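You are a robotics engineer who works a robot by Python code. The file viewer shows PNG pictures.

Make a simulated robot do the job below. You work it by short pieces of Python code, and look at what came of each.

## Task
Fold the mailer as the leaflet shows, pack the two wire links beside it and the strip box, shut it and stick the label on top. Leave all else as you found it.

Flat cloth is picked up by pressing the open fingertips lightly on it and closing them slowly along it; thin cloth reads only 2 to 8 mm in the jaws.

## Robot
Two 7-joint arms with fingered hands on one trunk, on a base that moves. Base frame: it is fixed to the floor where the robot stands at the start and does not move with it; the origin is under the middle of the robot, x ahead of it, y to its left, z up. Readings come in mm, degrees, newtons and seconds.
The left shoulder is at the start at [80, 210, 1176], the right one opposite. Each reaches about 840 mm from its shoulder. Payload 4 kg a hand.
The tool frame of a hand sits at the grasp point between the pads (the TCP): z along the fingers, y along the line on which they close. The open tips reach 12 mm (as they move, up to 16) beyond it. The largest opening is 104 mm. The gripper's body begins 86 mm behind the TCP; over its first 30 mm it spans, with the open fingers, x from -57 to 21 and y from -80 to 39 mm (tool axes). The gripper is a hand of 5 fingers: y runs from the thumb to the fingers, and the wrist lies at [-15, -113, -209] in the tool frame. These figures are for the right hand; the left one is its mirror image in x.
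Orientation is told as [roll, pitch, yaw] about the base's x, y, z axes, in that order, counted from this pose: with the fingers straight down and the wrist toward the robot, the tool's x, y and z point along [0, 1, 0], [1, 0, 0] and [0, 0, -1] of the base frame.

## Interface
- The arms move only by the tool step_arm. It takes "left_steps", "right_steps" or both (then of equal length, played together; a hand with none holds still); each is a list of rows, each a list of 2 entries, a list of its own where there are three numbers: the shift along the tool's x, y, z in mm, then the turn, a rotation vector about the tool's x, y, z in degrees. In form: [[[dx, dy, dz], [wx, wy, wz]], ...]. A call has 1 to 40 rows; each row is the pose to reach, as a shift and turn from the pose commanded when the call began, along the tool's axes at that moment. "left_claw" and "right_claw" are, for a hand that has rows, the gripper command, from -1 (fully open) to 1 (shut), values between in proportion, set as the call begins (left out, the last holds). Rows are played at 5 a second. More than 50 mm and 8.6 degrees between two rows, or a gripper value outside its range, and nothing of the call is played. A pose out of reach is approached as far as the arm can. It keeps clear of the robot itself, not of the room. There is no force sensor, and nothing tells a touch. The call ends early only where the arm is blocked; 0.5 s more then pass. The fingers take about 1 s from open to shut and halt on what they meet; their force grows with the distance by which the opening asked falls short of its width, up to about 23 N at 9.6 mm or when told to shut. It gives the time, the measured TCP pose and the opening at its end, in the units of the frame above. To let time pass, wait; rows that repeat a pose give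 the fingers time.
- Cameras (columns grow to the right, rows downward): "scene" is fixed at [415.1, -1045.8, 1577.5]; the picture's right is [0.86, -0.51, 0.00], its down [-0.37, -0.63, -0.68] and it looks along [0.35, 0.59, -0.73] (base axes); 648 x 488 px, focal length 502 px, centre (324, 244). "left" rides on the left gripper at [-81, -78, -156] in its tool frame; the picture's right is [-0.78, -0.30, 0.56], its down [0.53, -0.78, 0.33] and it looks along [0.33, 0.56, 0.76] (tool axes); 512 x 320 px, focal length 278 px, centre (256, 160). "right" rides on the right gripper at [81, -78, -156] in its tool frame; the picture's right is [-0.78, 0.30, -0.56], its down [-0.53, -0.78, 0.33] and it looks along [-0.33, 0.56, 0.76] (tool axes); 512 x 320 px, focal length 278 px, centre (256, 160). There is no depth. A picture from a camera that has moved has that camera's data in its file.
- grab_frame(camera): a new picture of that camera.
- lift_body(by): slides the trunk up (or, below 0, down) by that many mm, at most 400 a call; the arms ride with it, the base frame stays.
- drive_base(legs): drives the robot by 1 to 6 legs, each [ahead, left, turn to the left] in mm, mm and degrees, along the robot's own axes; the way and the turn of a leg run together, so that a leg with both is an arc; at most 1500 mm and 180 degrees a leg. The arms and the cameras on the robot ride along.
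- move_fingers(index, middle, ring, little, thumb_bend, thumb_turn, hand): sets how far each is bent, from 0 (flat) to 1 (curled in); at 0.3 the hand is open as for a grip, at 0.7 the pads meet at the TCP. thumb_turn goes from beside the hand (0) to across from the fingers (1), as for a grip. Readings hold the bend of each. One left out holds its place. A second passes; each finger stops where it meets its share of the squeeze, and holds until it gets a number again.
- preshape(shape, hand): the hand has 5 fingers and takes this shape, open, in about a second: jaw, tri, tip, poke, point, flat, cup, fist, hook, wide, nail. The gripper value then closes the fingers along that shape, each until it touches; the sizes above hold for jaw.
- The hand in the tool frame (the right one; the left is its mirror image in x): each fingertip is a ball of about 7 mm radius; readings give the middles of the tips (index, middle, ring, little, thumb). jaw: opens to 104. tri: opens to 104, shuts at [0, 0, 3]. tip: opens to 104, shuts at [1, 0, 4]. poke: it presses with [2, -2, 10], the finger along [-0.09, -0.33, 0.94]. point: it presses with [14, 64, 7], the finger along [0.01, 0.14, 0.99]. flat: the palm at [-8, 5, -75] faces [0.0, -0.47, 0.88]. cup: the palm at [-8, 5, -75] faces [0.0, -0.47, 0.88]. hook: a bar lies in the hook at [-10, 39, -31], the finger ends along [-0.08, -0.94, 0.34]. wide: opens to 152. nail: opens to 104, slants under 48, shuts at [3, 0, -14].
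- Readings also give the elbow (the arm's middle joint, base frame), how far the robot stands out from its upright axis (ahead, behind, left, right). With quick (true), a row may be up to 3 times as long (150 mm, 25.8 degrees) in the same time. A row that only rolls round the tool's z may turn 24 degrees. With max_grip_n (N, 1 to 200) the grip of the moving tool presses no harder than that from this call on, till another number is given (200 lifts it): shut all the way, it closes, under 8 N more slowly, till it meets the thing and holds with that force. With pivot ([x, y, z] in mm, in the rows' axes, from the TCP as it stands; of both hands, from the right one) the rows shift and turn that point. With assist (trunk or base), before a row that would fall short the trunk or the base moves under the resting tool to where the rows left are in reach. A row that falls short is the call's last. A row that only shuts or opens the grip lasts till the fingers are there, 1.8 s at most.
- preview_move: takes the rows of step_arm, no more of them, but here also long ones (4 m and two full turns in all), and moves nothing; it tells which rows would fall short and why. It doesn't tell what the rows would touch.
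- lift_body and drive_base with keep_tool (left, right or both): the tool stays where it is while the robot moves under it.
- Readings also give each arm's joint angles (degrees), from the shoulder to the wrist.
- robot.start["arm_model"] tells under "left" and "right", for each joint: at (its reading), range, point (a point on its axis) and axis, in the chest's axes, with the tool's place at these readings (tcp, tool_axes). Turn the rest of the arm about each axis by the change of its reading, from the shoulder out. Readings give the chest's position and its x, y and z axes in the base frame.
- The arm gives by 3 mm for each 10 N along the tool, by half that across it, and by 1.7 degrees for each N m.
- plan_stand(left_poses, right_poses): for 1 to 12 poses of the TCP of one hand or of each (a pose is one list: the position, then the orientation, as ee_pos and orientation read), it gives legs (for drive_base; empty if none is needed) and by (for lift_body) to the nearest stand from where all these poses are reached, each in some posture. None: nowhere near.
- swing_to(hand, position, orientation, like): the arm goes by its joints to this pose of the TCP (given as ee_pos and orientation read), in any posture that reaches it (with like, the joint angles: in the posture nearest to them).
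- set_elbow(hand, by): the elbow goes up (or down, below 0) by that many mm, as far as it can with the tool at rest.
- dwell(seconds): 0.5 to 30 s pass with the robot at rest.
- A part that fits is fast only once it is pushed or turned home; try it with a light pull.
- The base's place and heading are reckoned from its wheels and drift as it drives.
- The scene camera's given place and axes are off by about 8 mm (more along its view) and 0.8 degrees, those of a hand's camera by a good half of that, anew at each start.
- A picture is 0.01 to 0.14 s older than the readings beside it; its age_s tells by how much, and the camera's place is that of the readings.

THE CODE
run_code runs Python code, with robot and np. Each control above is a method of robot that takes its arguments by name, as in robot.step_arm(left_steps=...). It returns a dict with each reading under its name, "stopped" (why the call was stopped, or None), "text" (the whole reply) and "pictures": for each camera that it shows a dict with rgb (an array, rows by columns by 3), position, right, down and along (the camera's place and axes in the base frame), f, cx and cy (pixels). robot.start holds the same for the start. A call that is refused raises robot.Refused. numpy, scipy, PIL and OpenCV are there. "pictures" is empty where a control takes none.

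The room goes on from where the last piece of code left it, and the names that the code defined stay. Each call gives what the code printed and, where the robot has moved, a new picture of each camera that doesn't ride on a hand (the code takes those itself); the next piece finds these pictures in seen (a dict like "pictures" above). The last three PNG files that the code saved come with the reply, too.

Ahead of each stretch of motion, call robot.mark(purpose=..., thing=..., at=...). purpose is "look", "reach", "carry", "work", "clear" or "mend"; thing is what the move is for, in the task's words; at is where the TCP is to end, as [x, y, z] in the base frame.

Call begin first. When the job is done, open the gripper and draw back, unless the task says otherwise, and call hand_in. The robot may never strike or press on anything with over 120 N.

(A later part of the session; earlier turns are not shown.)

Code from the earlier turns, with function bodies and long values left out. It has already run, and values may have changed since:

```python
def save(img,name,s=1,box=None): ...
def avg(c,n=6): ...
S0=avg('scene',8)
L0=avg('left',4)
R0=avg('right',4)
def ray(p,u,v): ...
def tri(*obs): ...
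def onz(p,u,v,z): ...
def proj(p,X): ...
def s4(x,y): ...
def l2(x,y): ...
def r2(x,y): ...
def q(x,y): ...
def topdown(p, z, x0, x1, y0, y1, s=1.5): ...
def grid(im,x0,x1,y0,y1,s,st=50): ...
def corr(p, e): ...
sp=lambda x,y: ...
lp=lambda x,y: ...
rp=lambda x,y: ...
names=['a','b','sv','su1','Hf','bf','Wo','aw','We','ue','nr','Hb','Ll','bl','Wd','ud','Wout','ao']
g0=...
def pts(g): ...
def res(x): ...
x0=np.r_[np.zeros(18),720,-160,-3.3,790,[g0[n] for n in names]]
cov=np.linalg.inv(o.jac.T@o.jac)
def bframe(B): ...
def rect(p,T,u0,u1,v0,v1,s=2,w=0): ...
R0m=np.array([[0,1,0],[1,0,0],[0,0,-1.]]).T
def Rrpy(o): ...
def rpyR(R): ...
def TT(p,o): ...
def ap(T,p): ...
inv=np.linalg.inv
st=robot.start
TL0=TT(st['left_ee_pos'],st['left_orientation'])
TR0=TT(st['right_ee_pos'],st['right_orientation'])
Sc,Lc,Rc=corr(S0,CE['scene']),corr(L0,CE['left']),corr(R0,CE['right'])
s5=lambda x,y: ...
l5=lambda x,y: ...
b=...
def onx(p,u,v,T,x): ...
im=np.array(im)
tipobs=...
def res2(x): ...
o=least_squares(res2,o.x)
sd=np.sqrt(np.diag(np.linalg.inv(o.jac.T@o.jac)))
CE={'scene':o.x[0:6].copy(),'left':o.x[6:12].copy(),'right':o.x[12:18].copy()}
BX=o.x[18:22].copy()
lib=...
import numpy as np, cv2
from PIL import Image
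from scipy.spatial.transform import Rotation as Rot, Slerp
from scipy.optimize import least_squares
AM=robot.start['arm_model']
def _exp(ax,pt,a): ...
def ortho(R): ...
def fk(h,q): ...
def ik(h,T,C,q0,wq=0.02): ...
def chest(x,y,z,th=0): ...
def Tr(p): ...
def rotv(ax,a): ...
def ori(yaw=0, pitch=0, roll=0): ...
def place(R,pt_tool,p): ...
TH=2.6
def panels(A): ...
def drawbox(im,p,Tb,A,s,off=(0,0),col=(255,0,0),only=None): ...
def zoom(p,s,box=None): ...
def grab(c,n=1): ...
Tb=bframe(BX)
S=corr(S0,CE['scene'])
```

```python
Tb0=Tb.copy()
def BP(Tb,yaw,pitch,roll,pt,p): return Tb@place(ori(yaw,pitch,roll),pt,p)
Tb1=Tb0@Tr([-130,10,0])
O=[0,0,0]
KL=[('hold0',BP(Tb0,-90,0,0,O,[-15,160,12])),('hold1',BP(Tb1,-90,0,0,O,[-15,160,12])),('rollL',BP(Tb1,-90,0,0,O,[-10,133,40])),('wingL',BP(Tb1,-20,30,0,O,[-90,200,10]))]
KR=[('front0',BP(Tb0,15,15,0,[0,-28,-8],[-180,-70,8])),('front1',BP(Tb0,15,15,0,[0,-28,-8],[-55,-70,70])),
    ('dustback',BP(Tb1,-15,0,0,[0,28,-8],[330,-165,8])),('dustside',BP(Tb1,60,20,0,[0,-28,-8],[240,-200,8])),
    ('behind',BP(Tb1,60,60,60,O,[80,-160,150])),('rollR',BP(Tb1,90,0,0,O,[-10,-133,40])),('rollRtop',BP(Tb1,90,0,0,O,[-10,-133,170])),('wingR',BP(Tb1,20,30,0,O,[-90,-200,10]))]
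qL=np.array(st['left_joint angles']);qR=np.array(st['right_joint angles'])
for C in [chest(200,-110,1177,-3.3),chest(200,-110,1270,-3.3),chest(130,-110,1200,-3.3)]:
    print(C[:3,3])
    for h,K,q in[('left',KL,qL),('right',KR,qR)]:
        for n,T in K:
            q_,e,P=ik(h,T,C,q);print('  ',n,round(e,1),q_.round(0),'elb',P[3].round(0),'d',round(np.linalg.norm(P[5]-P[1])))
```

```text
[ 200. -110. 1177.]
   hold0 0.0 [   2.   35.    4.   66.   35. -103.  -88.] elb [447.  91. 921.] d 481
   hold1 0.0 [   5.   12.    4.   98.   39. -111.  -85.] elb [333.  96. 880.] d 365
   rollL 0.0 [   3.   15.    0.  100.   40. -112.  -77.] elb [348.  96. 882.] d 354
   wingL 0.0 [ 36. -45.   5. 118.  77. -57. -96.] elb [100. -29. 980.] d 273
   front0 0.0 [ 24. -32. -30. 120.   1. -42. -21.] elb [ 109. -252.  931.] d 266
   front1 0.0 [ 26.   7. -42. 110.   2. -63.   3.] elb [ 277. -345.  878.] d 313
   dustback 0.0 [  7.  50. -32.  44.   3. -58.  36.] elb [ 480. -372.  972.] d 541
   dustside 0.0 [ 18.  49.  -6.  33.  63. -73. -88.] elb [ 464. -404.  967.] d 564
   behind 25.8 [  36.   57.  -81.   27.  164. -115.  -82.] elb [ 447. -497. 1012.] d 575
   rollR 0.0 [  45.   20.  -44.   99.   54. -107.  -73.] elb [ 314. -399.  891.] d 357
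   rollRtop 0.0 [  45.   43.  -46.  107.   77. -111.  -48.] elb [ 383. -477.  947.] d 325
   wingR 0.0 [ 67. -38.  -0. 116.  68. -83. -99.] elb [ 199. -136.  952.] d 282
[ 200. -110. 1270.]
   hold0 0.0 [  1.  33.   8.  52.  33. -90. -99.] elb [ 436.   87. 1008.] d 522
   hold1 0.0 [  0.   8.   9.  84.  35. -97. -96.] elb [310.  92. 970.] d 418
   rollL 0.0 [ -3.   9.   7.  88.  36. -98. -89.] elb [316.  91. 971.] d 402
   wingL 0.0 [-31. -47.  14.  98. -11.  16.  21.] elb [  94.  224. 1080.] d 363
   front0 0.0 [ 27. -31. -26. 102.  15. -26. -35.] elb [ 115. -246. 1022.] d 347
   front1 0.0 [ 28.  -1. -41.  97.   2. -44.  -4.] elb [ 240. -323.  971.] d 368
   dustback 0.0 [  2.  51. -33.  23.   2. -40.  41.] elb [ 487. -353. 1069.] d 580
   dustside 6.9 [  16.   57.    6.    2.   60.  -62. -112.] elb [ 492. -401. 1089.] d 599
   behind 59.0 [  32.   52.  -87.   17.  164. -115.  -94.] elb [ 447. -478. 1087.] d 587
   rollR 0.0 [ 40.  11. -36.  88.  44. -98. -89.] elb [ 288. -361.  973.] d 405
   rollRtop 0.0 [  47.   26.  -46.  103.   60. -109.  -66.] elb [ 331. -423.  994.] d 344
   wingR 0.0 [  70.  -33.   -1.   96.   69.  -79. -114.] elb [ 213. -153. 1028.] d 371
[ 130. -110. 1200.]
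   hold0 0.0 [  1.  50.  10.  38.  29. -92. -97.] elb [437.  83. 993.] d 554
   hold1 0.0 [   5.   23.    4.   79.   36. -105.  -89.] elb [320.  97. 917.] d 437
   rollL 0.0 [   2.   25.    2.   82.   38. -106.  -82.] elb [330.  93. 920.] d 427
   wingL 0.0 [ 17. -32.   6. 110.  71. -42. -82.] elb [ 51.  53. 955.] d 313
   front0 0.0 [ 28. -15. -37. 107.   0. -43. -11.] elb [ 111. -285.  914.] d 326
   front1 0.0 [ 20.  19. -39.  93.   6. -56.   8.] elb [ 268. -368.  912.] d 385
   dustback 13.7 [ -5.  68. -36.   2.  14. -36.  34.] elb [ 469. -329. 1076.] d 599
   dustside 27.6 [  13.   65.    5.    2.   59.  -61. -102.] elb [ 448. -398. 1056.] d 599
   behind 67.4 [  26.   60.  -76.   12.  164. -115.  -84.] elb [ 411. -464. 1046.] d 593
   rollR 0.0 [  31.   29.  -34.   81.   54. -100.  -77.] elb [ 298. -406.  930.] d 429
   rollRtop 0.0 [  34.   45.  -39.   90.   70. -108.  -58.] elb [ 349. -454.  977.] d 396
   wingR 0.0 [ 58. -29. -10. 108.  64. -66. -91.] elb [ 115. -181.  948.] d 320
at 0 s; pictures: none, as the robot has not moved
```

```python
lib2=r'''
CMD={};RD={}
def meas(h,r=None):
    r=r or RD['r'];return TT(r[h+'_ee_pos'],r[h+'_orientation'])
def sync(*hs):
    for h in hs or ('left','right'): CMD[h]=meas(h)
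def upd(r):
    RD['r']=r
    if r['stopped']: print('STOPPED:',r['stopped'])
    return r
def chestT(r=None):
    r=r or RD['r'];C=np.eye(4);C[:3,:3]=ortho(np.array(r['chest axes']).T);C[:3,3]=r['chest position'];return C
def dist(A,B): return np.linalg.norm(A[:3,3]-B[:3,3]),np.degrees(Rot.from_matrix(A[:3,:3].T@B[:3,:3]).magnitude())
def lerp(A,B,t,pt=(0,0,0)):
    R=A[:3,:3]@Rot.from_rotvec(Rot.from_matrix(A[:3,:3].T@B[:3,:3]).as_rotvec()*t).as_matrix()
    return place(R,pt,ap(A,pt)*(1-t)+ap(B,pt)*t)
def seg(A,B,v=35,w=7.5,n=None,pt=(0,0,0)):
    d,a=dist(A,B);n=n or max(1,int(np.ceil(max(d/v,a/w)-1e-6)))
    return [lerp(A,B,(i+1)/n,pt) for i in range(n)]
def path(A,W,v=35,w=7.5,pt=(0,0,0)):
    out=[]
    for B in W:
        out+=seg(A,B,v,w,pt=pt);A=B
    return out
def smooth(A,W,v=35,w=7.5,n=None,k=0.25,pt=(0,0,0)):
    # corner-cut polyline through W, resampled at even pace
    P=[A]+list(W)
    for it in range(2):
        Q=[P[0]]
        for i,(a,b) in enumerate(zip(P[:-1],P[1:])):
            if i>0: Q.append(lerp(a,b,k,pt))
            if i<len(P)-2: Q.append(lerp(a,b,1-k,pt))
        P=Q+[P[-1]]
    c=[0]
    for a,b in zip(P[:-1],P[1:]):
        d,an=dist(a,b);c.append(c[-1]+max(d/v,an/w,1e-6))
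    c=np.array(c);n=max(n or 0,int(np.ceil(c[-1])),1);out=[]
    for s in np.linspace(0,c[-1],n+1)[1:]:
        i=min(np.searchsorted(c,s,side='right')-1,len(P)-2)
        out.append(lerp(P[i],P[i+1],(s-c[i])/(c[i+1]-c[i]),pt))
    return out
def rows(T0,Ts):
    out=[]
    for T in Ts:
        D=inv(T0)@T;out.append([[round(float(x),2) for x in D[:3,3]],[round(float(x),3) for x in np.degrees(Rot.from_matrix(D[:3,:3]).as_rotvec())]])
    return out
def show(hs=('left','right'),Tb_=None):
    r=RD['r'];Tb_=Tb if Tb_ is None else Tb_
    for h in hs:
        M=meas(h);e=Tb_[:3,:3].T@(M[:3,3]-CMD[h][:3,3]);er=Tb_[:3,:3].T@np.degrees(Rot.from_matrix(M[:3,:3]@CMD[h][:3,:3].T).as_rotvec())
        print(h,'tcp(box)',ap(inv(Tb_),M[:3,3]).round(1),'err',e.round(1),er.round(1),'gap',r[h+'_finger_gap'],r[h+'_shape'],'bend',r[h+'_bend'])
        print('   tips tool',r[h+'_fingertips']);print('   tips box',ap(inv(Tb_)@M,r[h+'_fingertips']).round(1).tolist())
        print('   q',r[h+'_joint angles'],'elbow',r[h+'_elbow'])
    print('clock',r['clock'],'chest',r['chest position'])
def go(L=None,R=None,lc=None,rc=None,**kw):
    n=max(len(L or []),len(R or []));P={}
    if L: P['left']=list(L)+[L[-1]]*(n-len(L))
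    if R: P['right']=list(R)+[R[-1]]*(n-len(R))
    for i in range(0,n,40):
        a=dict(kw)
        for h in P: a[h+'_steps']=rows(CMD[h],P[h][i:i+40])
        if i==0:
            if lc is not None: a['left_claw']=lc
            if rc is not None: a['right_claw']=rc
        r=upd(robot.step_arm(**a))
        for h in P: CMD[h]=P[h][i:i+40][-1]
        if r['stopped']:
            print(r['text']);sync(*P);break
    return r
def prev(L=None,R=None):
    a={}
    for h,P in(('left',L),('right',R)):
        if P:
            if len(P)>40: P=[P[int(round(i))] for i in np.linspace(0,len(P)-1,40)]
            print(h,robot.preview_move(**{h+'_steps':rows(CMD[h],P)})['text'][:600])
def mark(p,t,T): robot.mark(purpose=p,thing=t,at=[round(float(x)) for x in (T[:3,3] if np.ndim(T)==2 else T)])
'''
open('lib2.py','w').write(lib2);exec(lib2)
robot.mark(purpose='reach',thing='mailer',at=[622,-40,956])
r=upd(robot.drive_base(legs=[[200,-105,-3.5]]));sync();print(r['text'])
L1=grab('left',2);R1=grab('right',2)
Image.fromarray(drawbox(zoom(L1,2.5),L1,Tb,{},2.5)).save('a.png')
Image.fromarray(drawbox(zoom(R1,2.5),R1,Tb,{},2.5)).save('b.png')
```

```text
clock: 2.3
left_ee_pos: [614.1, -43.8, 957.0]
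left_orientation: [0.1, 0.2, -3.2]
left_finger_gap: 103.5
left_shape: jaw
left_bend: [0.3, 0.3, 0.3, 0.3, 0.3, 0.97]
left_fingertips: [[-5.3, 57.0, 2.9], [11.1, 58.9, 3.7], [28.0, 60.1, -0.1], [42.8, 57.0, -18.5], [0.1, -58.9, 1.8]]
left_joint angles: [-19.3, 25.7, -5.9, 124.6, -13.8, -115.4, 15.5]
left_elbow: [389.5, 49.6, 897.3]
right_ee_pos: [600.0, -508.3, 998.2]
right_orientation: [0.1, 0.2, -3.2]
right_finger_gap: 103.6
right_shape: jaw
right_bend: [0.3, 0.3, 0.3, 0.3, 0.3, 0.97]
right_fingertips: [[6.2, 57.6, 3.2], [-11.2, 59.0, 3.9], [-27.5, 58.9, -0.2], [-43.8, 56.4, -18.9], [0.2, -59.1, 2.1]]
right_joint angles: [51.3, 40.6, -17.0, 114.0, 35.0, -115.2, -9.1]
right_elbow: [360.2, -474.3, 933.4]
trunk travel left (down, up): [-551.0, 289.0]
robot x, y, heading: [194.3, -112.6, -3.2]
stands out: [504.0, 270.0, 291.0, 434.0]
chest position: [195.5, -114.0, 1177.0]
chest axes: [[0.9984, -0.0559, -0.0019], [0.0559, 0.9984, 0.0009], [0.0018, -0.001, 1.0]]
at 2 s; pictures: scene, a.png, b.png
```

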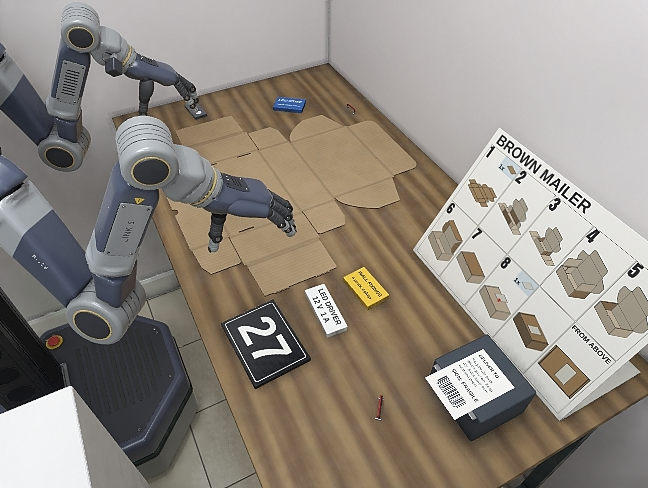

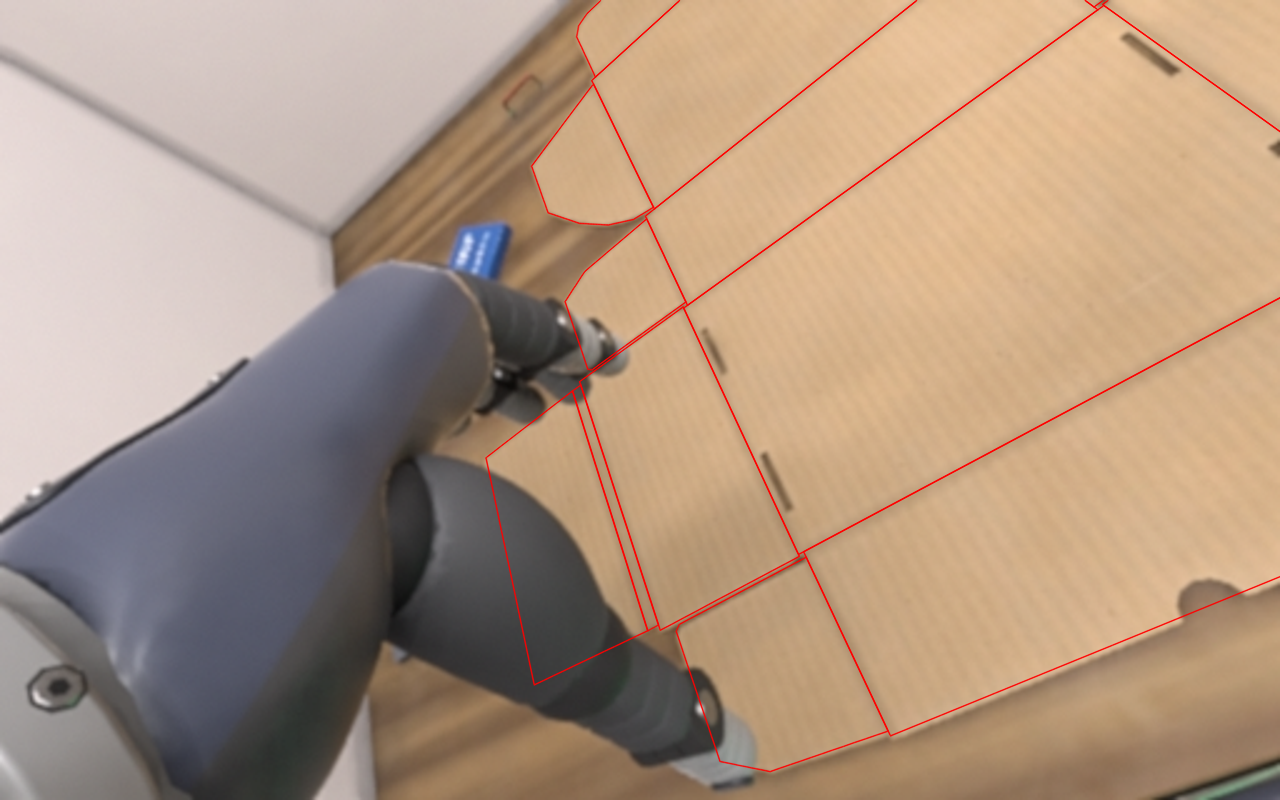

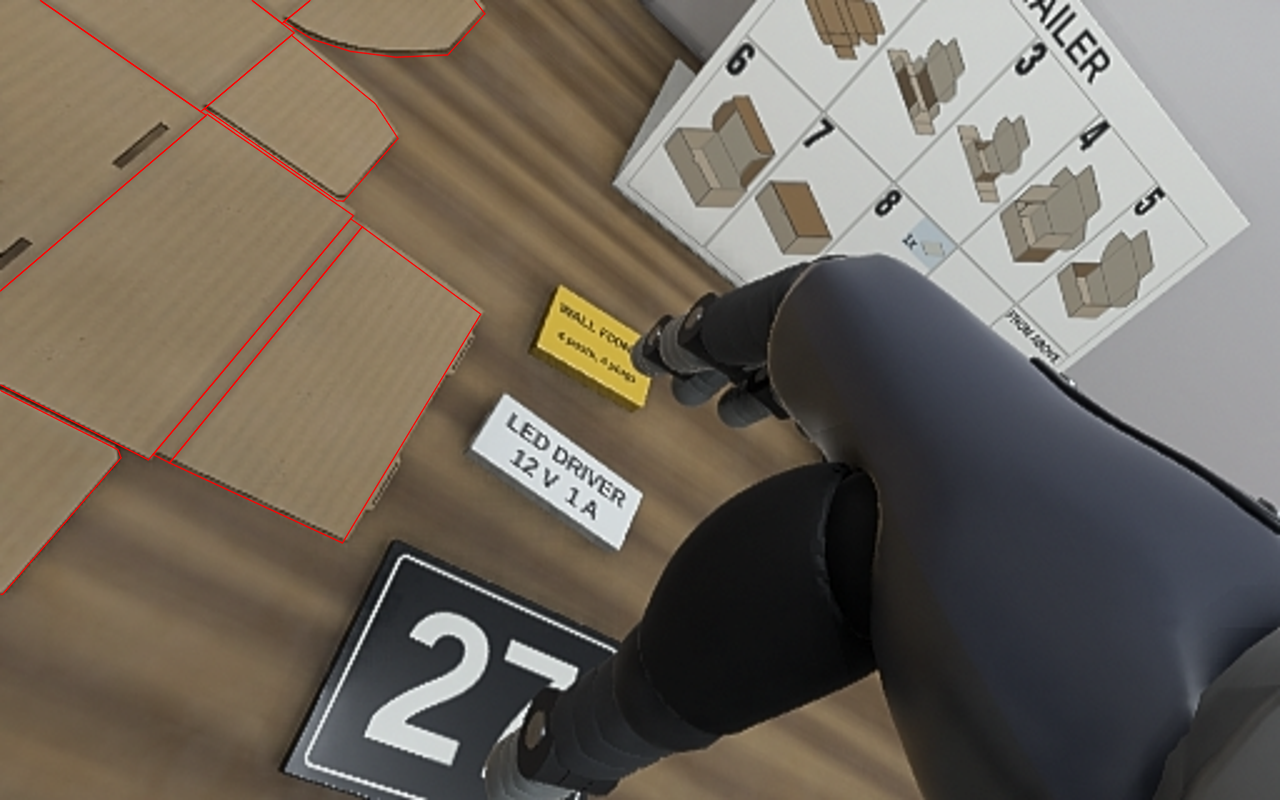

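```python
TLh=BP(Tb,-90,0,0,O,[-15,160,26])
TRh=BP(Tb,15,10,0,[0,-28,-5],[-192,-70,32])
Lp=smooth(CMD['left'],[BP(Tb,-80,0,0,O,[-20,160,70]),TLh])
Rp=smooth(CMD['right'],[BP(Tb,12,8,0,[0,-28,-5],[-192,-100,100]),TRh],n=len(Lp))
prev(Lp,Rp)
mark('reach','mailer front wall',TRh)
upd(robot.preshape(shape='nail',hand='right'));show(['right'])
go(Lp,Rp,rc=0.15);show()
L2=grab('left',2);R2=grab('right',2)
Image.fromarray(drawbox(zoom(L2,2.5),L2,Tb,{},2.5)).save('a.png')
Image.fromarray(drawbox(zoom(R2,2.5),R2,Tb,{},2.5)).save('b.png')
```

```text
left every row is in reach
left fingertips at the last pose, as now bent (base frame): [[705.0, -63.0, 803.0], [722.0, -65.0, 802.0], [739.0, -67.0, 806.0], [754.0, -65.0, 825.0], [718.0, 53.0, 804.0]]
right every row is in reach
right fingertips at the last pose, as now bent (base frame): [[607.0, -201.0, 818.0], [611.0, -218.0, 817.0], [614.0, -234.0, 821.0], [612.0, -250.0, 839.0], [495.0, -230.0, 798.0]]
right tcp(box) [-100.  -347.4  219.2] err [ 0.3 -0.1 -0.2] [0. 0. 0.] gap 103.4 nail bend [0.31, 0.9, 0.92, 0.92, 0.3, 0.97]
   tips tool [[1.2, 58.3, 3.4], [-8.8, -3.1, -43.9], [-24.4, -6.9, -49.9], [-36.4, -8.8, -55.3], [0.2, -59.1, 2.1]]
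   tips box [[-41.7, -346.1, 215.6], [-102.9, -356.3, 263.1], [-106.7, -371.9, 269.1], [-108.5, -384.0, 274.5], [-159.1, -347.4, 217.3]]
   q [51.3, 40.6, -17.0, 114.0, 34.9, -115.2, -9.1] elbow [360.2, -474.3, 933.4]
clock 3.2 chest [195.7, -114.0, 1177.0]
left tcp(box) [-16.1 160.3  26. ] err [-1.1  0.3 -0. ] [-0.1 -0.   0.1] gap 103.5 jaw bend [0.3, 0.3, 0.3, 0.3, 0.3, 0.97]
   tips tool [[-5.3, 57.0, 2.9], [11.1, 58.9, 3.7], [28.0, 60.1, -0.1], [42.8, 57.0, -18.5], [0.1, -58.9, 1.8]]
   tips box [[-21.3, 103.3, 23.2], [-4.9, 101.4, 22.4], [12.0, 100.3, 26.2], [26.8, 103.4, 44.6], [-16.0, 219.2, 24.1]]
   q [6.1, 36.7, -1.9, 67.1, 39.4, -103.6, -85.1] elbow [445.3, 100.7, 922.9]
right tcp(box) [-164.7  -62.4   31.8] err [-0.2  0.2 -0.1] [ 0.  -0.1  0.2] gap 44.1 nail bend [0.62, 0.93, 0.95, 0.96, 0.4, 1.0]
   tips tool [[0.8, 29.4, -13.7], [-9.4, -3.1, -47.3], [-24.5, -7.4, -54.9], [-36.2, -8.0, -61.8], [1.6, -30.4, -15.4]]
   tips box [[-139.3, -54.7, 50.4], [-173.2, -74.5, 77.8], [-174.6, -90.5, 84.6], [-173.3, -102.3, 91.2], [-196.6, -69.4, 41.6]]
   q [29.1, -29.8, -37.8, 125.3, -6.0, -54.7, -16.2] elbow [117.3, -249.0, 923.5]
clock 7.3 chest [194.8, -112.3, 1177.7]
at 7 s; pictures: scene, a.png, b.png
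```

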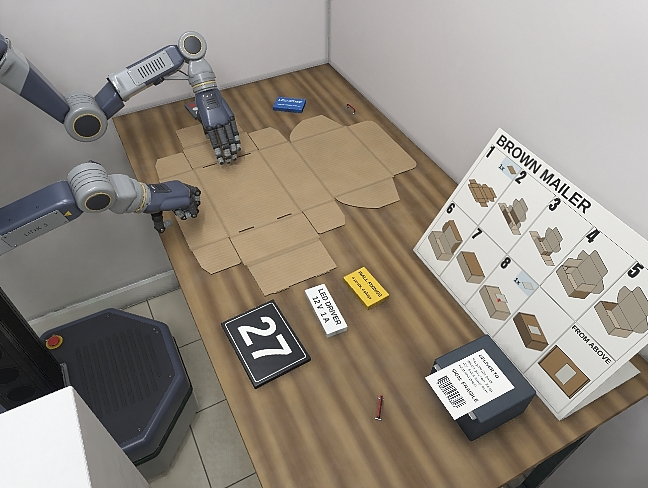

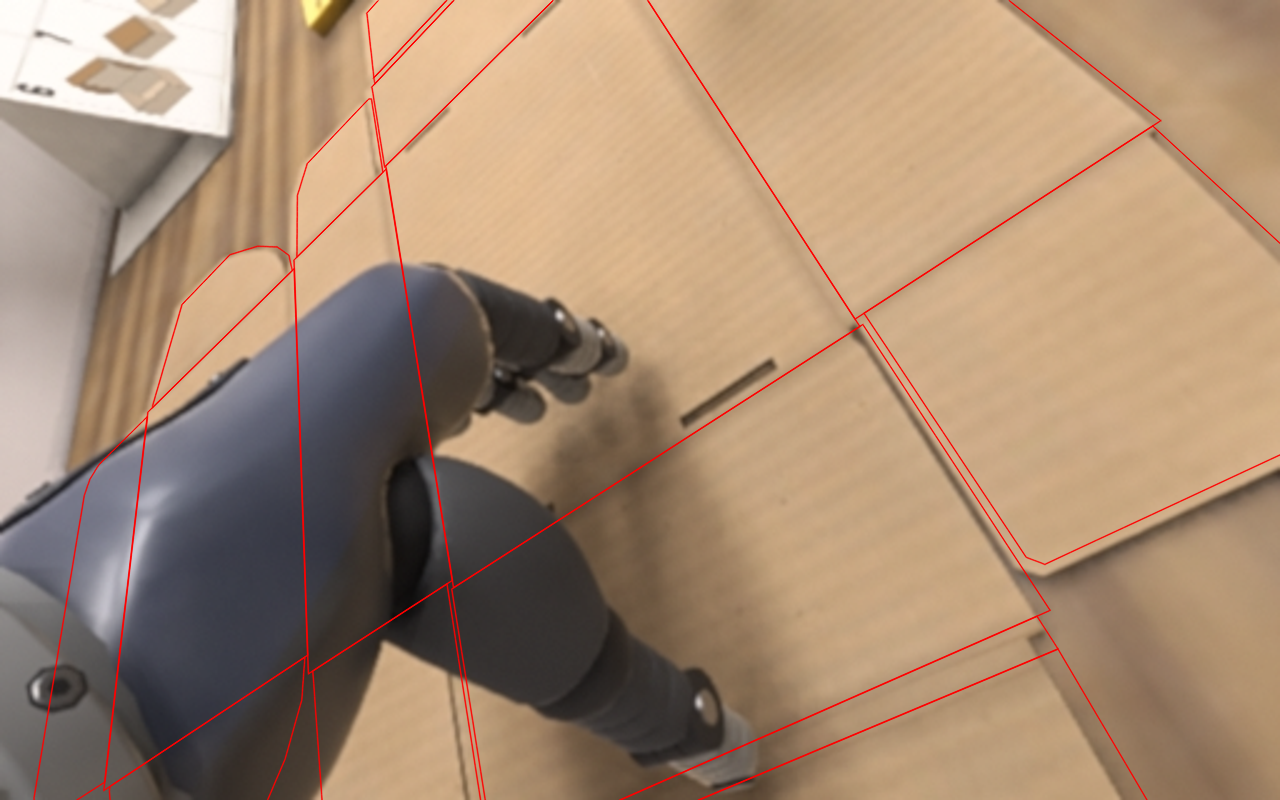

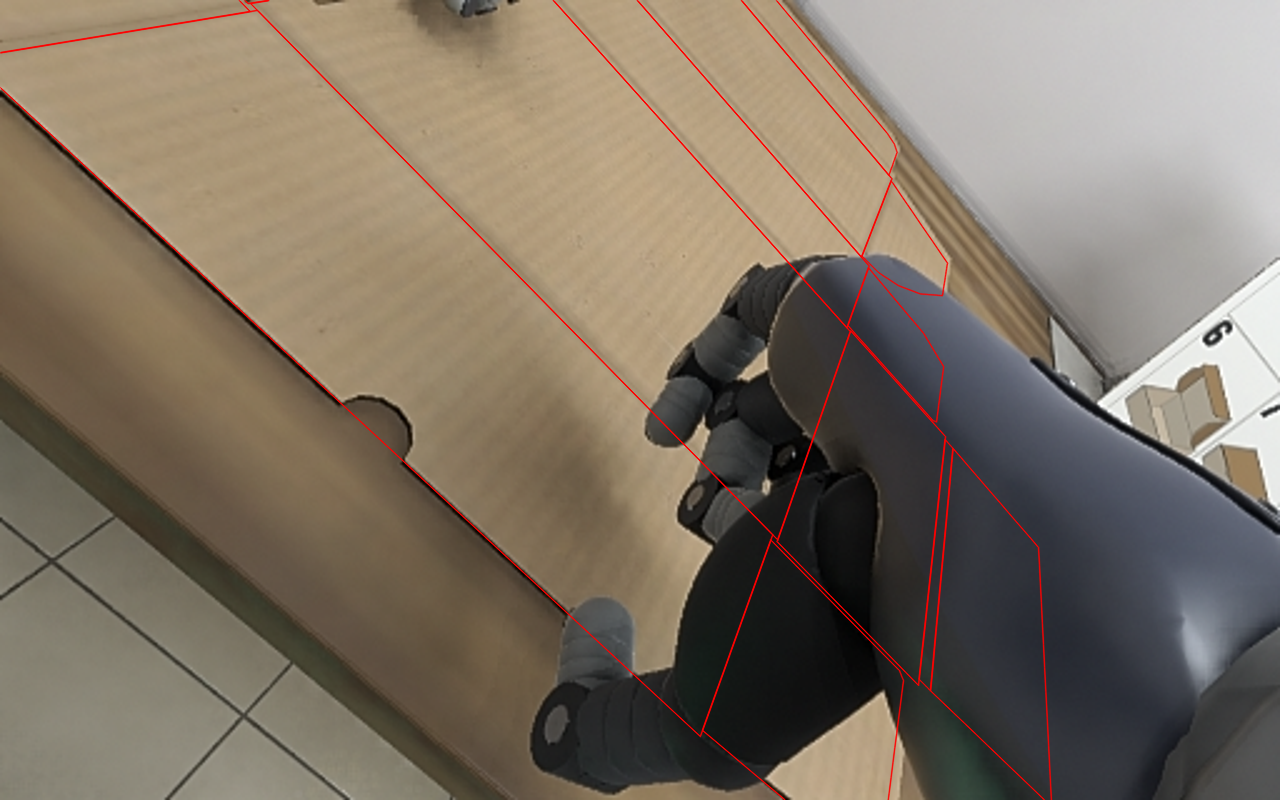

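```python
def mv(p,D):
    q=dict(p);q['position']=ap(D,p['position'])
    for k in('right','down','along'): q[k]=D[:3,:3]@np.array(p[k])
    return q
def D3(d):
    return Tr([720+d[0],-160+d[1],0])@chest(0,0,0,d[2])@Tr([-720,160,0])
def extra(g):
    a=g['a'];F=-a-g['Hf'];su,sv=g['su1'],g['sv']
    return [(L1,'L',(-su,sv),776,481),(L1,'L',(su,sv),714,351),(L1,'L',(su,-sv),1150,54),(L1,'L',(F,g['bf']),891,737),
     (R1,'R',(su,-sv),140,146),(R1,'R',(-g['aw'],-g['Wo']),346,540),(R1,'R',(g['aw'],-g['Wo']),480,313),(R1,'R',(g['ud'],-g['Wd']),483,10),
     (L2,'L',(-su,sv),728,393),(L2,'L',(su,-sv),428,130),(L2,'L',(F,g['bf']),1151,134),(L2,'L',(-a,g['b']),852,328),(L2,'L',(-g['ao'],g['Wout']),1042,617),
     (R2,'R',(F,g['nr']),343,402),(R2,'R',(F,-g['nr']),404,460)]
def res3(x):
    r=list(res2(x[:-3]));cx,cy,th,z=x[18:22];g=dict(zip(names,x[22:-3]));T=D3(x[-3:])@bframe(x[18:22])
    for p,k,(u,v),a,b in extra(g):
        c=corr(p['raw'],x[6:12] if k=='L' else x[12:18])
        r+=list((proj(c,ap(T,[u,v,0]))-[a/2.5,b/2.5])/0.8)
    return np.r_[r,x[-3:]/[4,4,0.3]]
o3=least_squares(res3,np.r_[o.x,0,0,0])
sd=np.sqrt(np.diag(np.linalg.inv(o3.jac.T@o3.jac)))
print(o3.x[:18].reshape(3,6),o3.x[18:22],sd[18:22],o3.x[-3:]);print({k:float(v) for k,v in zip(names,o3.x[22:].round(1))},o3.fun[-33:])
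CE={'scene':o3.x[0:6].copy(),'left':o3.x[6:12].copy(),'right':o3.x[12:18].copy()}
DOD=D3(o3.x[-3:])
Tb=DOD@bframe(o3.x[18:22]);Tb[2,3]-=TH;print(Tb)
def grab(c,n=1):
    p=avg(c,n);q=corr(p,CE[c])
    if c=='scene': q=mv(q,DOD)
    q['raw']=p;return q
L2c=corr(L2['raw'],CE['left']);R2c=corr(R2['raw'],CE['right'])
M=meas('right')
print('IP',onx(R2c,557/2.5,722/2.5,M,11),'tip',onx(R2c,600/2.5,630/2.5,M,1.6),'MCP',onx(R2c,715/2.5,725/2.5,M,2))
Image.fromarray(drawbox(zoom(L2c,2.5),L2c,Tb,{},2.5)).save('a.png')
Image.fromarray(zoom(R2c,8,(190,200,310,320))).save('b.png')
S=grab('scene',4);Image.fromarray(zoom(S,10,(130,170,230,250))).save('c.png')
show()
```

```text
[[-0.59  0.21  0.01  2.58 -0.51 -6.83]
 [-0.37  0.19  0.03 -1.26  1.35 -1.87]
 [-0.5   0.52 -0.32  3.99 -0.78  7.73]] [ 722.47 -169.1    -3.42  779.73] [0.81 0.65 0.12 0.58] [0.58 0.84 0.01]
{'a': 88.3, 'b': 131.1, 'sv': 127.1, 'su1': 45.7, 'Hf': 86.3, 'bf': 130.7, 'Wo': 314.4, 'aw': 80.2, 'We': 213.0, 'ue': 89.0, 'nr': 11.2, 'Hb': 89.2, 'Ll': 169.5, 'bl': 117.4, 'Wd': 201.2, 'ud': 311.1, 'Wout': 221.2, 'ao': 88.5} [-0.93 -1.78 -0.52 -0.98 -2.18 -0.07 -1.73 -1.07  0.94  0.95 -0.18  0.24  0.9   0.4   1.05  0.26  0.49  0.03  1.03 -0.09  1.18 -1.58  0.48 -0.94  0.1   0.78
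  0.02  0.35  0.73  0.23  0.15  0.21  0.05]
[[   1.      0.06    0.    723.06]
 [  -0.06    1.      0.   -168.26]
 [   0.      0.      1.    777.13]
 [   0.      0.      0.      1.  ]]
IP [ 11.   -51.65 -27.01] tip [  1.6  -28.79 -13.76] MCP [  2.   -47.83 -60.88]
left tcp(box) [-18.9 161.   27.7] err [-1.1  0.3 -0. ] [-0.1 -0.   0.1] gap 103.5 jaw bend [0.3, 0.3, 0.3, 0.3, 0.3, 0.97]
   tips tool [[-5.3, 57.0, 2.9], [11.1, 58.9, 3.7], [28.0, 60.1, -0.1], [42.8, 57.0, -18.5], [0.1, -58.9, 1.8]]
   tips box [[-24.1, 104.0, 24.9], [-7.7, 102.1, 24.1], [9.2, 101.0, 27.9], [24.0, 104.1, 46.3], [-18.9, 219.9, 25.8]]
   q [6.1, 36.7, -1.9, 67.1, 39.4, -103.6, -85.1] elbow [445.3, 100.7, 922.9]
right tcp(box) [-167.3  -61.9   33.5] err [-0.2  0.2 -0.1] [ 0.  -0.1  0.2] gap 44.1 nail bend [0.62, 0.93, 0.95, 0.96, 0.4, 1.0]
   tips tool [[0.8, 29.4, -13.7], [-9.4, -3.1, -47.3], [-24.5, -7.4, -54.9], [-36.2, -8.0, -61.8], [1.6, -30.4, -15.4]]
   tips box [[-141.9, -54.2, 52.1], [-175.8, -73.9, 79.5], [-177.2, -90.0, 86.2], [-175.8, -101.7, 92.9], [-199.2, -68.9, 43.3]]
   q [29.1, -29.8, -37.8, 125.3, -6.0, -54.7, -16.2] elbow [117.3, -249.0, 923.5]
clock 7.3 chest [194.8, -112.3, 1177.7]
at 7 s; pictures: a.png, b.png, c.png
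```

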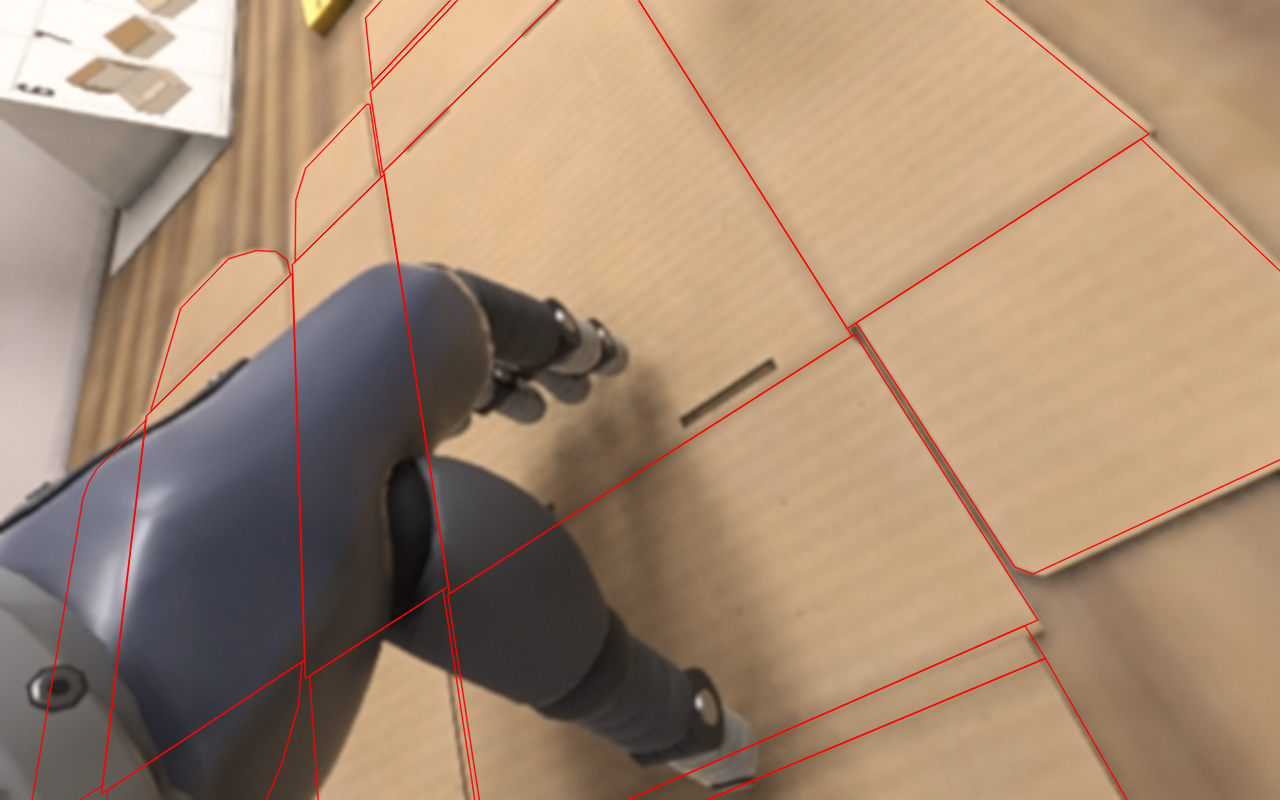

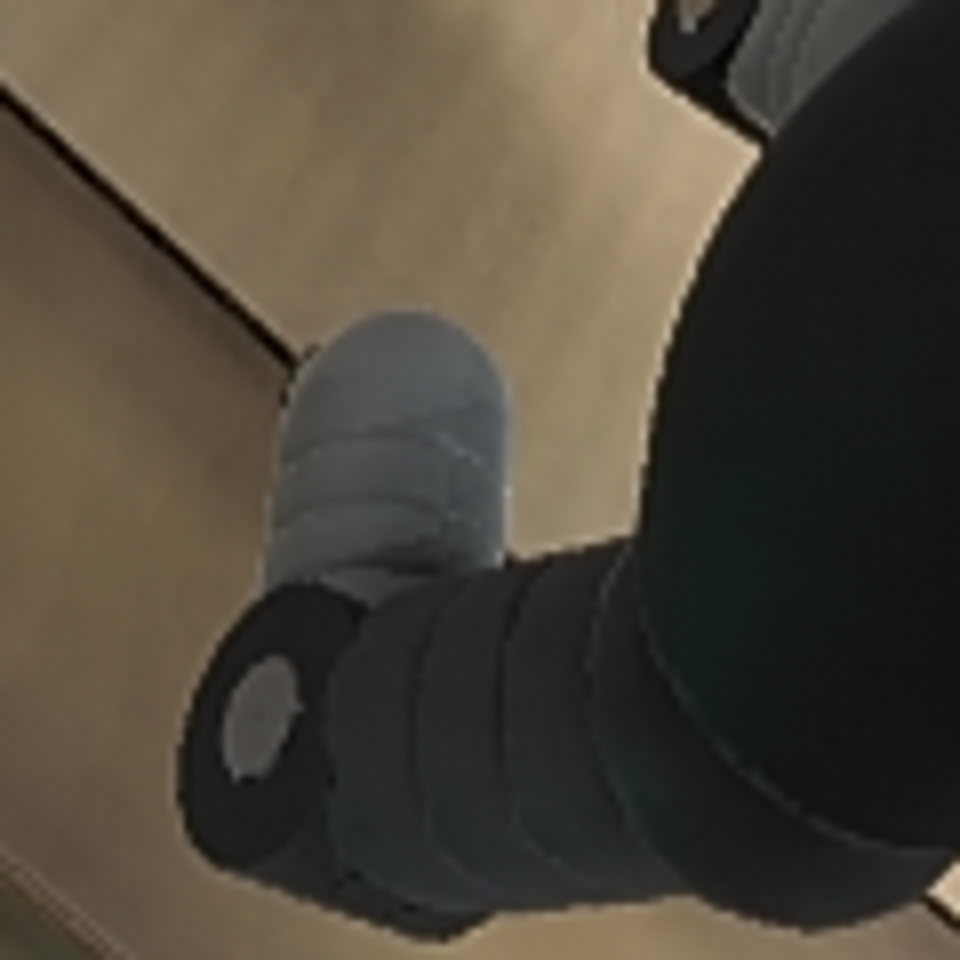

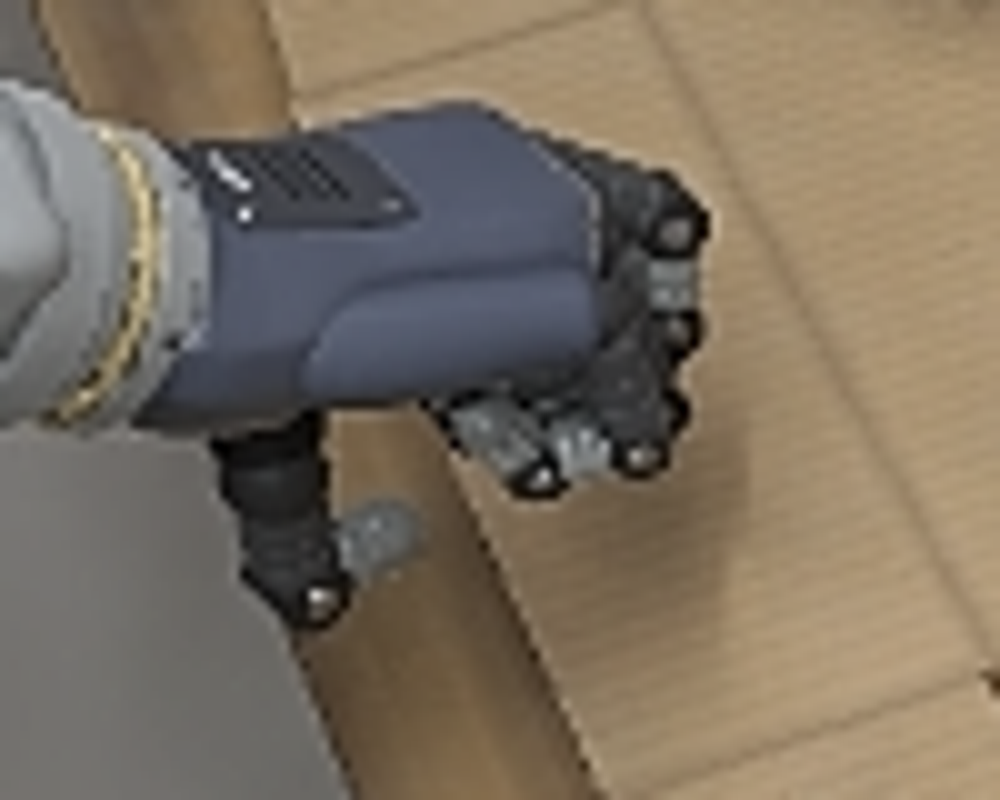

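```python
TH_R=np.array([1.6,-30.4,-15.4])
TLp=BP(Tb,-90,0,0,O,[-14,160,10.5])
TR1=BP(Tb,12,10,0,TH_R,[-186,-68,9.5])
mark('reach','mailer front wall',TR1)
def ease(A,B,n,pt=(0,0,0)): return [lerp(A,B,1-(1-(i+1)/n)**2,pt) for i in range(n)]
go(ease(CMD['left'],TLp,6),ease(CMD['right'],TR1,6));show()
R3=grab('right',2);Image.fromarray(zoom(R3,5,(130,140,330,320))).save('b.png')
```

```text
left tcp(box) [-15.3 162.5  15.6] err [-1.3  2.5  5.1] [-0.9 -0.3 -0.2] gap 103.5 jaw bend [0.3, 0.3, 0.3, 0.3, 0.3, 0.97]
   tips tool [[-5.3, 57.0, 2.9], [10.9, 59.4, 3.7], [28.0, 60.1, -0.1], [42.8, 57.0, -18.5], [0.9, -61.2, 2.6]]
   tips box [[-20.8, 105.5, 13.5], [-4.6, 103.0, 12.9], [12.4, 102.3, 16.8], [27.2, 105.7, 35.2], [-14.2, 223.7, 12.0]]
   q [6.4, 36.7, -1.7, 64.2, 39.8, -101.4, -87.4] elbow [444.8, 98.3, 923.2]
right tcp(box) [-154.4  -60.     1. ] err [-0.6  2.8  1.4] [-0.3 -0.1  0.3] gap 44.1 nail bend [0.62, 0.93, 0.95, 0.96, 0.41, 1.0]
   tips tool [[0.8, 29.4, -13.7], [-9.4, -3.1, -47.3], [-24.5, -7.4, -54.9], [-36.2, -8.0, -61.8], [1.0, -30.2, -15.2]]
   tips box [[-128.6, -53.5, 19.6], [-163.4, -71.4, 47.1], [-165.7, -87.3, 53.9], [-164.9, -99.1, 60.6], [-186.2, -65.9, 10.7]]
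   q [29.7, -28.2, -38.2, 118.1, -9.1, -48.6, -11.3] elbow [122.7, -252.2, 919.7]
clock 9.0 chest [192.3, -111.5, 1176.9]
at 9 s; pictures: scene, b.png
```

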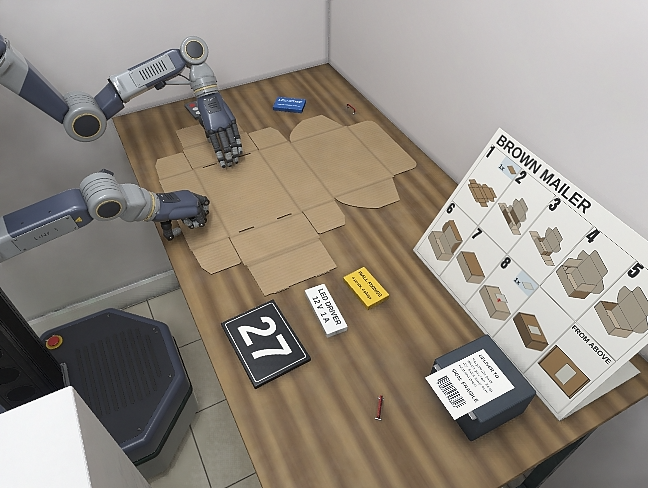

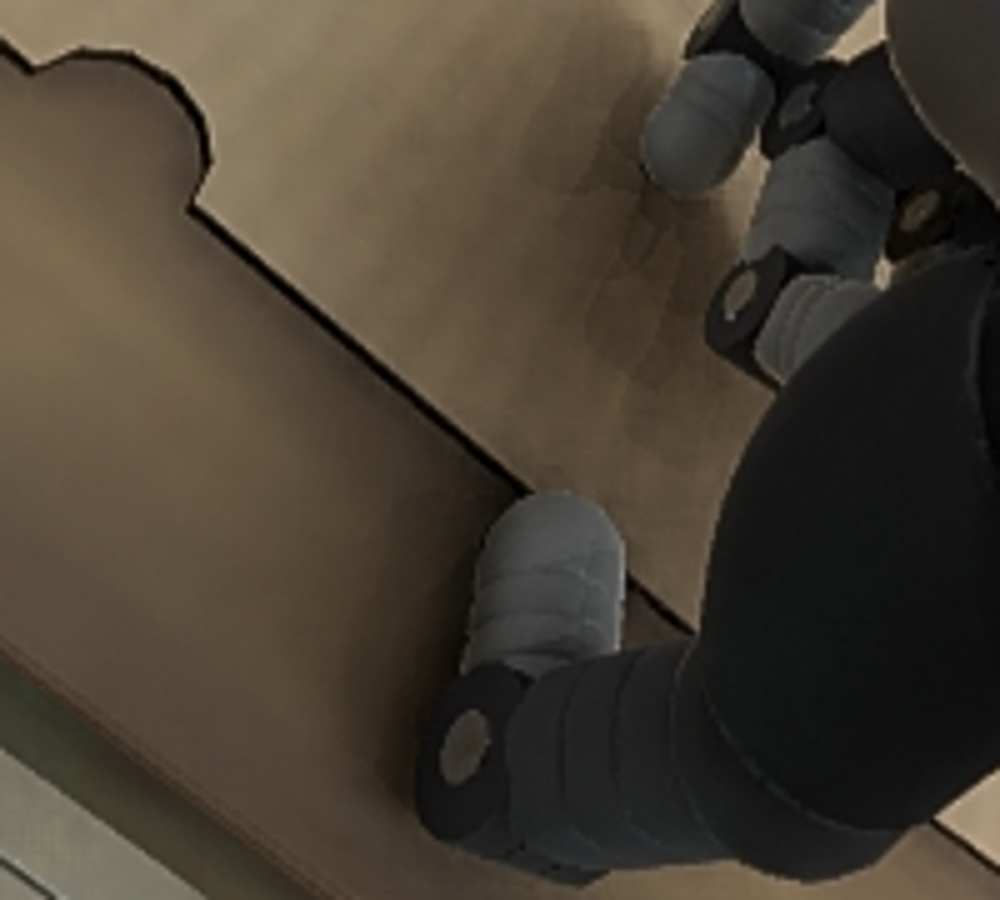

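```python
TR2=BP(Tb,12,10,0,TH_R,[-172,-68,9.5])
mark('work','mailer front wall',TR2)
go(None,seg(CMD['right'],TR2,n=4));show()
R4=grab('right',2);Image.fromarray(zoom(R4,5,(130,140,330,320))).save('b.png')
S=grab('scene',4);Image.fromarray(zoom(S,10,(130,170,230,280))).save('c.png')
```

```text
left tcp(box) [-14.4 161.2  15.5] err [-0.4  1.2  5. ] [-0.9 -0.5  0.2] gap 103.8 jaw bend [0.3, 0.29, 0.3, 0.3, 0.3, 0.97]
   tips tool [[-5.3, 57.0, 2.9], [13.1, 61.0, 3.2], [28.0, 60.1, -0.1], [42.8, 57.0, -18.5], [0.9, -61.2, 2.6]]
   tips box [[-19.4, 104.1, 13.4], [-1.0, 100.2, 13.3], [13.8, 101.2, 16.8], [28.5, 104.6, 35.2], [-13.7, 222.3, 11.9]]
   q [6.3, 36.7, -1.7, 64.2, 39.7, -101.1, -87.2] elbow [444.8, 98.3, 923.2]
right tcp(box) [-142.7  -62.3    1.1] err [-2.9  0.4  1.5] [-0.4  0.2  0.1] gap 45.3 nail bend [0.62, 0.93, 0.95, 0.96, 0.39, 1.0]
   tips tool [[0.8, 29.4, -13.7], [-9.4, -3.1, -47.3], [-24.5, -7.4, -54.9], [-36.2, -8.0, -61.8], [1.3, -31.0, -14.0]]
   tips box [[-116.8, -55.9, 19.5], [-151.6, -73.6, 47.2], [-153.8, -89.5, 54.1], [-153.1, -101.3, 60.8], [-175.2, -67.9, 9.6]]
   q [31.0, -25.0, -40.2, 116.8, -9.2, -50.7, -9.6] elbow [137.6, -261.1, 911.4]
clock 10.3 chest [192.4, -111.9, 1176.7]
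at 10 s; pictures: scene, b.png, c.png
```

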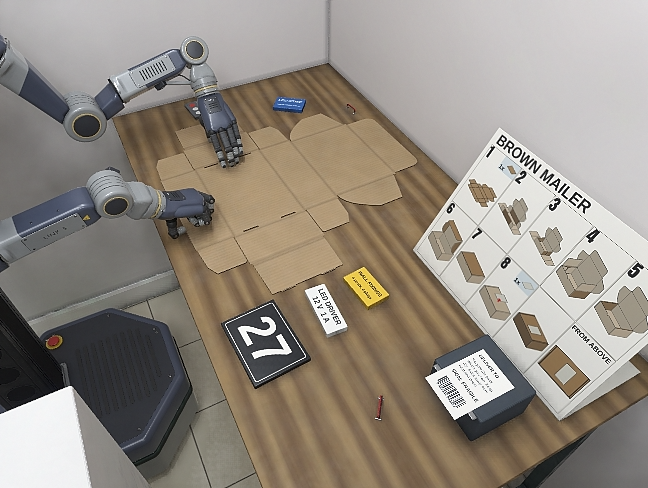

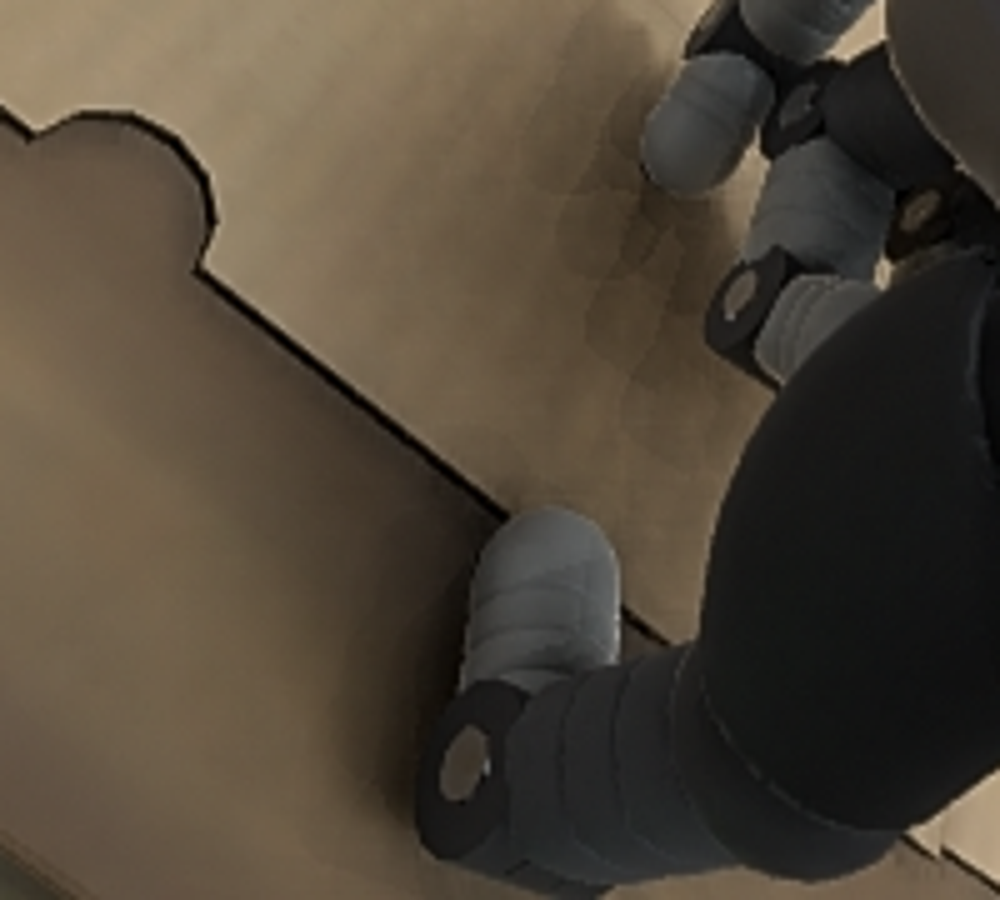

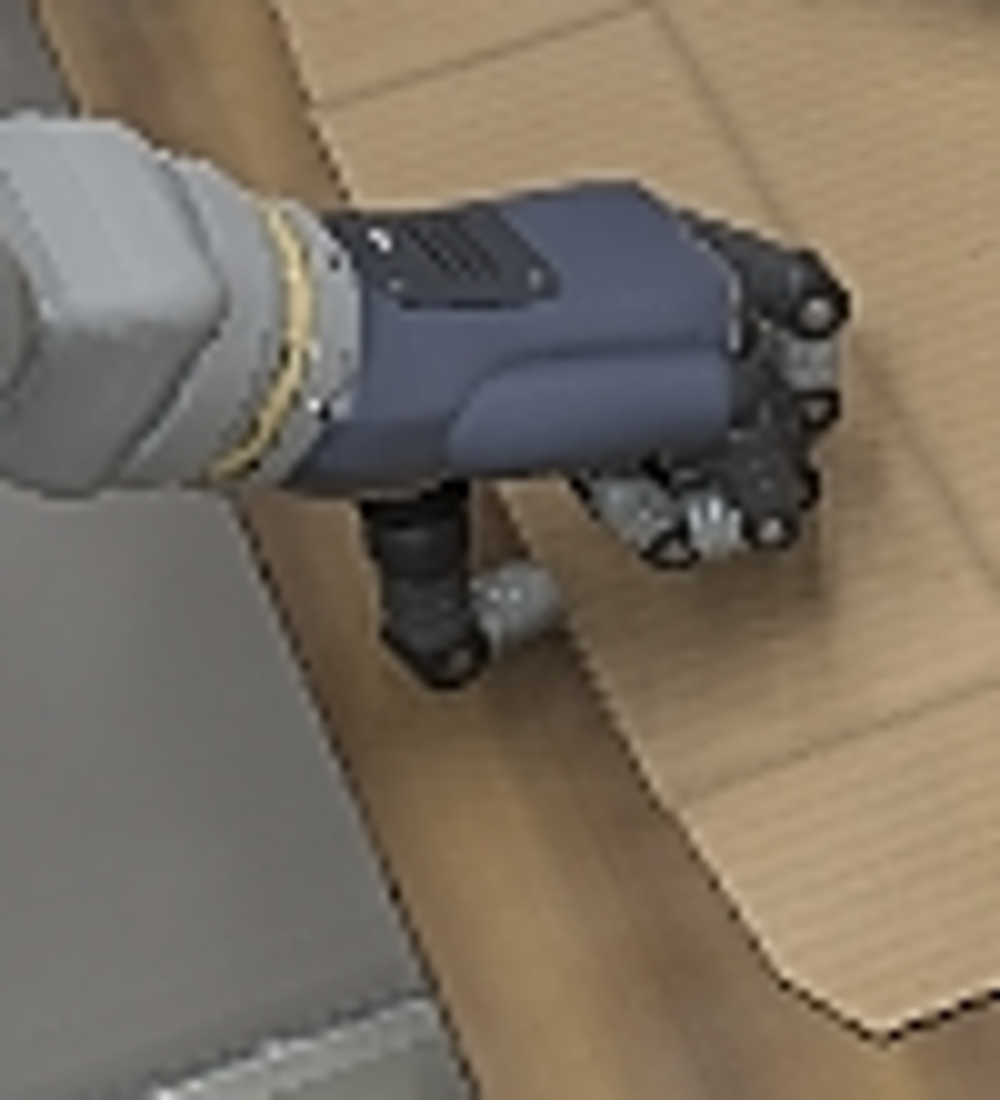

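```python
c0=np.array([-172,-68,9.5])
def arcpt(c0,hinge_u,hinge_w,th):
    # rotate about a v-parallel hinge; th>0 raises a panel lying toward the robot
    d=rotv([0,1,0],th)@(np.array(c0)-[hinge_u,0,hinge_w]);return d+[hinge_u,0,hinge_w]
e0=c0+[4.5,0,-5]
P_=[BP(Tb,12,10+th*0.8,0,TH_R,arcpt(e0,-80,4,th)+rotv([0,1,0],-th*0.8)@np.array([-4.5,0,5])) for th in (2,4.5,7.5,11)]
go(None,P_);show()
R5=grab('right',2);Image.fromarray(zoom(R5,5,(130,140,330,320))).save('b.png')
S=grab('scene',4);Image.fromarray(zoom(S,10,(130,170,230,280))).save('c.png')
```

```text
left tcp(box) [-12.8 160.4  15.2] err [1.2 0.4 4.7] [-1.  -0.6  0.5] gap 103.8 jaw bend [0.3, 0.3, 0.3, 0.3, 0.3, 0.97]
   tips tool [[-5.3, 57.0, 2.9], [11.2, 60.2, 3.9], [28.0, 60.1, -0.1], [42.8, 57.0, -18.5], [0.9, -61.2, 2.6]]
   tips box [[-17.6, 103.3, 13.2], [-1.0, 100.2, 12.4], [15.7, 100.5, 16.6], [30.3, 104.1, 35.1], [-12.4, 221.5, 11.5]]
   q [6.3, 36.6, -1.7, 64.5, 39.8, -101.0, -87.0] elbow [447.8, 101.9, 924.2]
right tcp(box) [-138.1  -61.2   20.7] err [-0.4  1.4  0. ] [-0.1  0.1  0.1] gap 43.3 nail bend [0.62, 0.93, 0.95, 0.96, 0.41, 1.0]
   tips tool [[0.8, 29.4, -13.7], [-9.4, -3.1, -47.3], [-24.5, -7.4, -54.9], [-36.2, -8.0, -61.8], [1.1, -30.3, -14.8]]
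   tips box [[-115.3, -55.4, 43.1], [-153.8, -74.1, 64.5], [-157.0, -90.2, 70.3], [-157.3, -102.2, 76.7], [-171.0, -67.1, 25.0]]
   q [25.9, -30.5, -33.3, 119.0, -4.0, -37.8, -14.9] elbow [109.8, -254.3, 928.4]
clock 11.6 chest [194.8, -111.6, 1176.4]
at 12 s; pictures: scene, b.png, c.png
```

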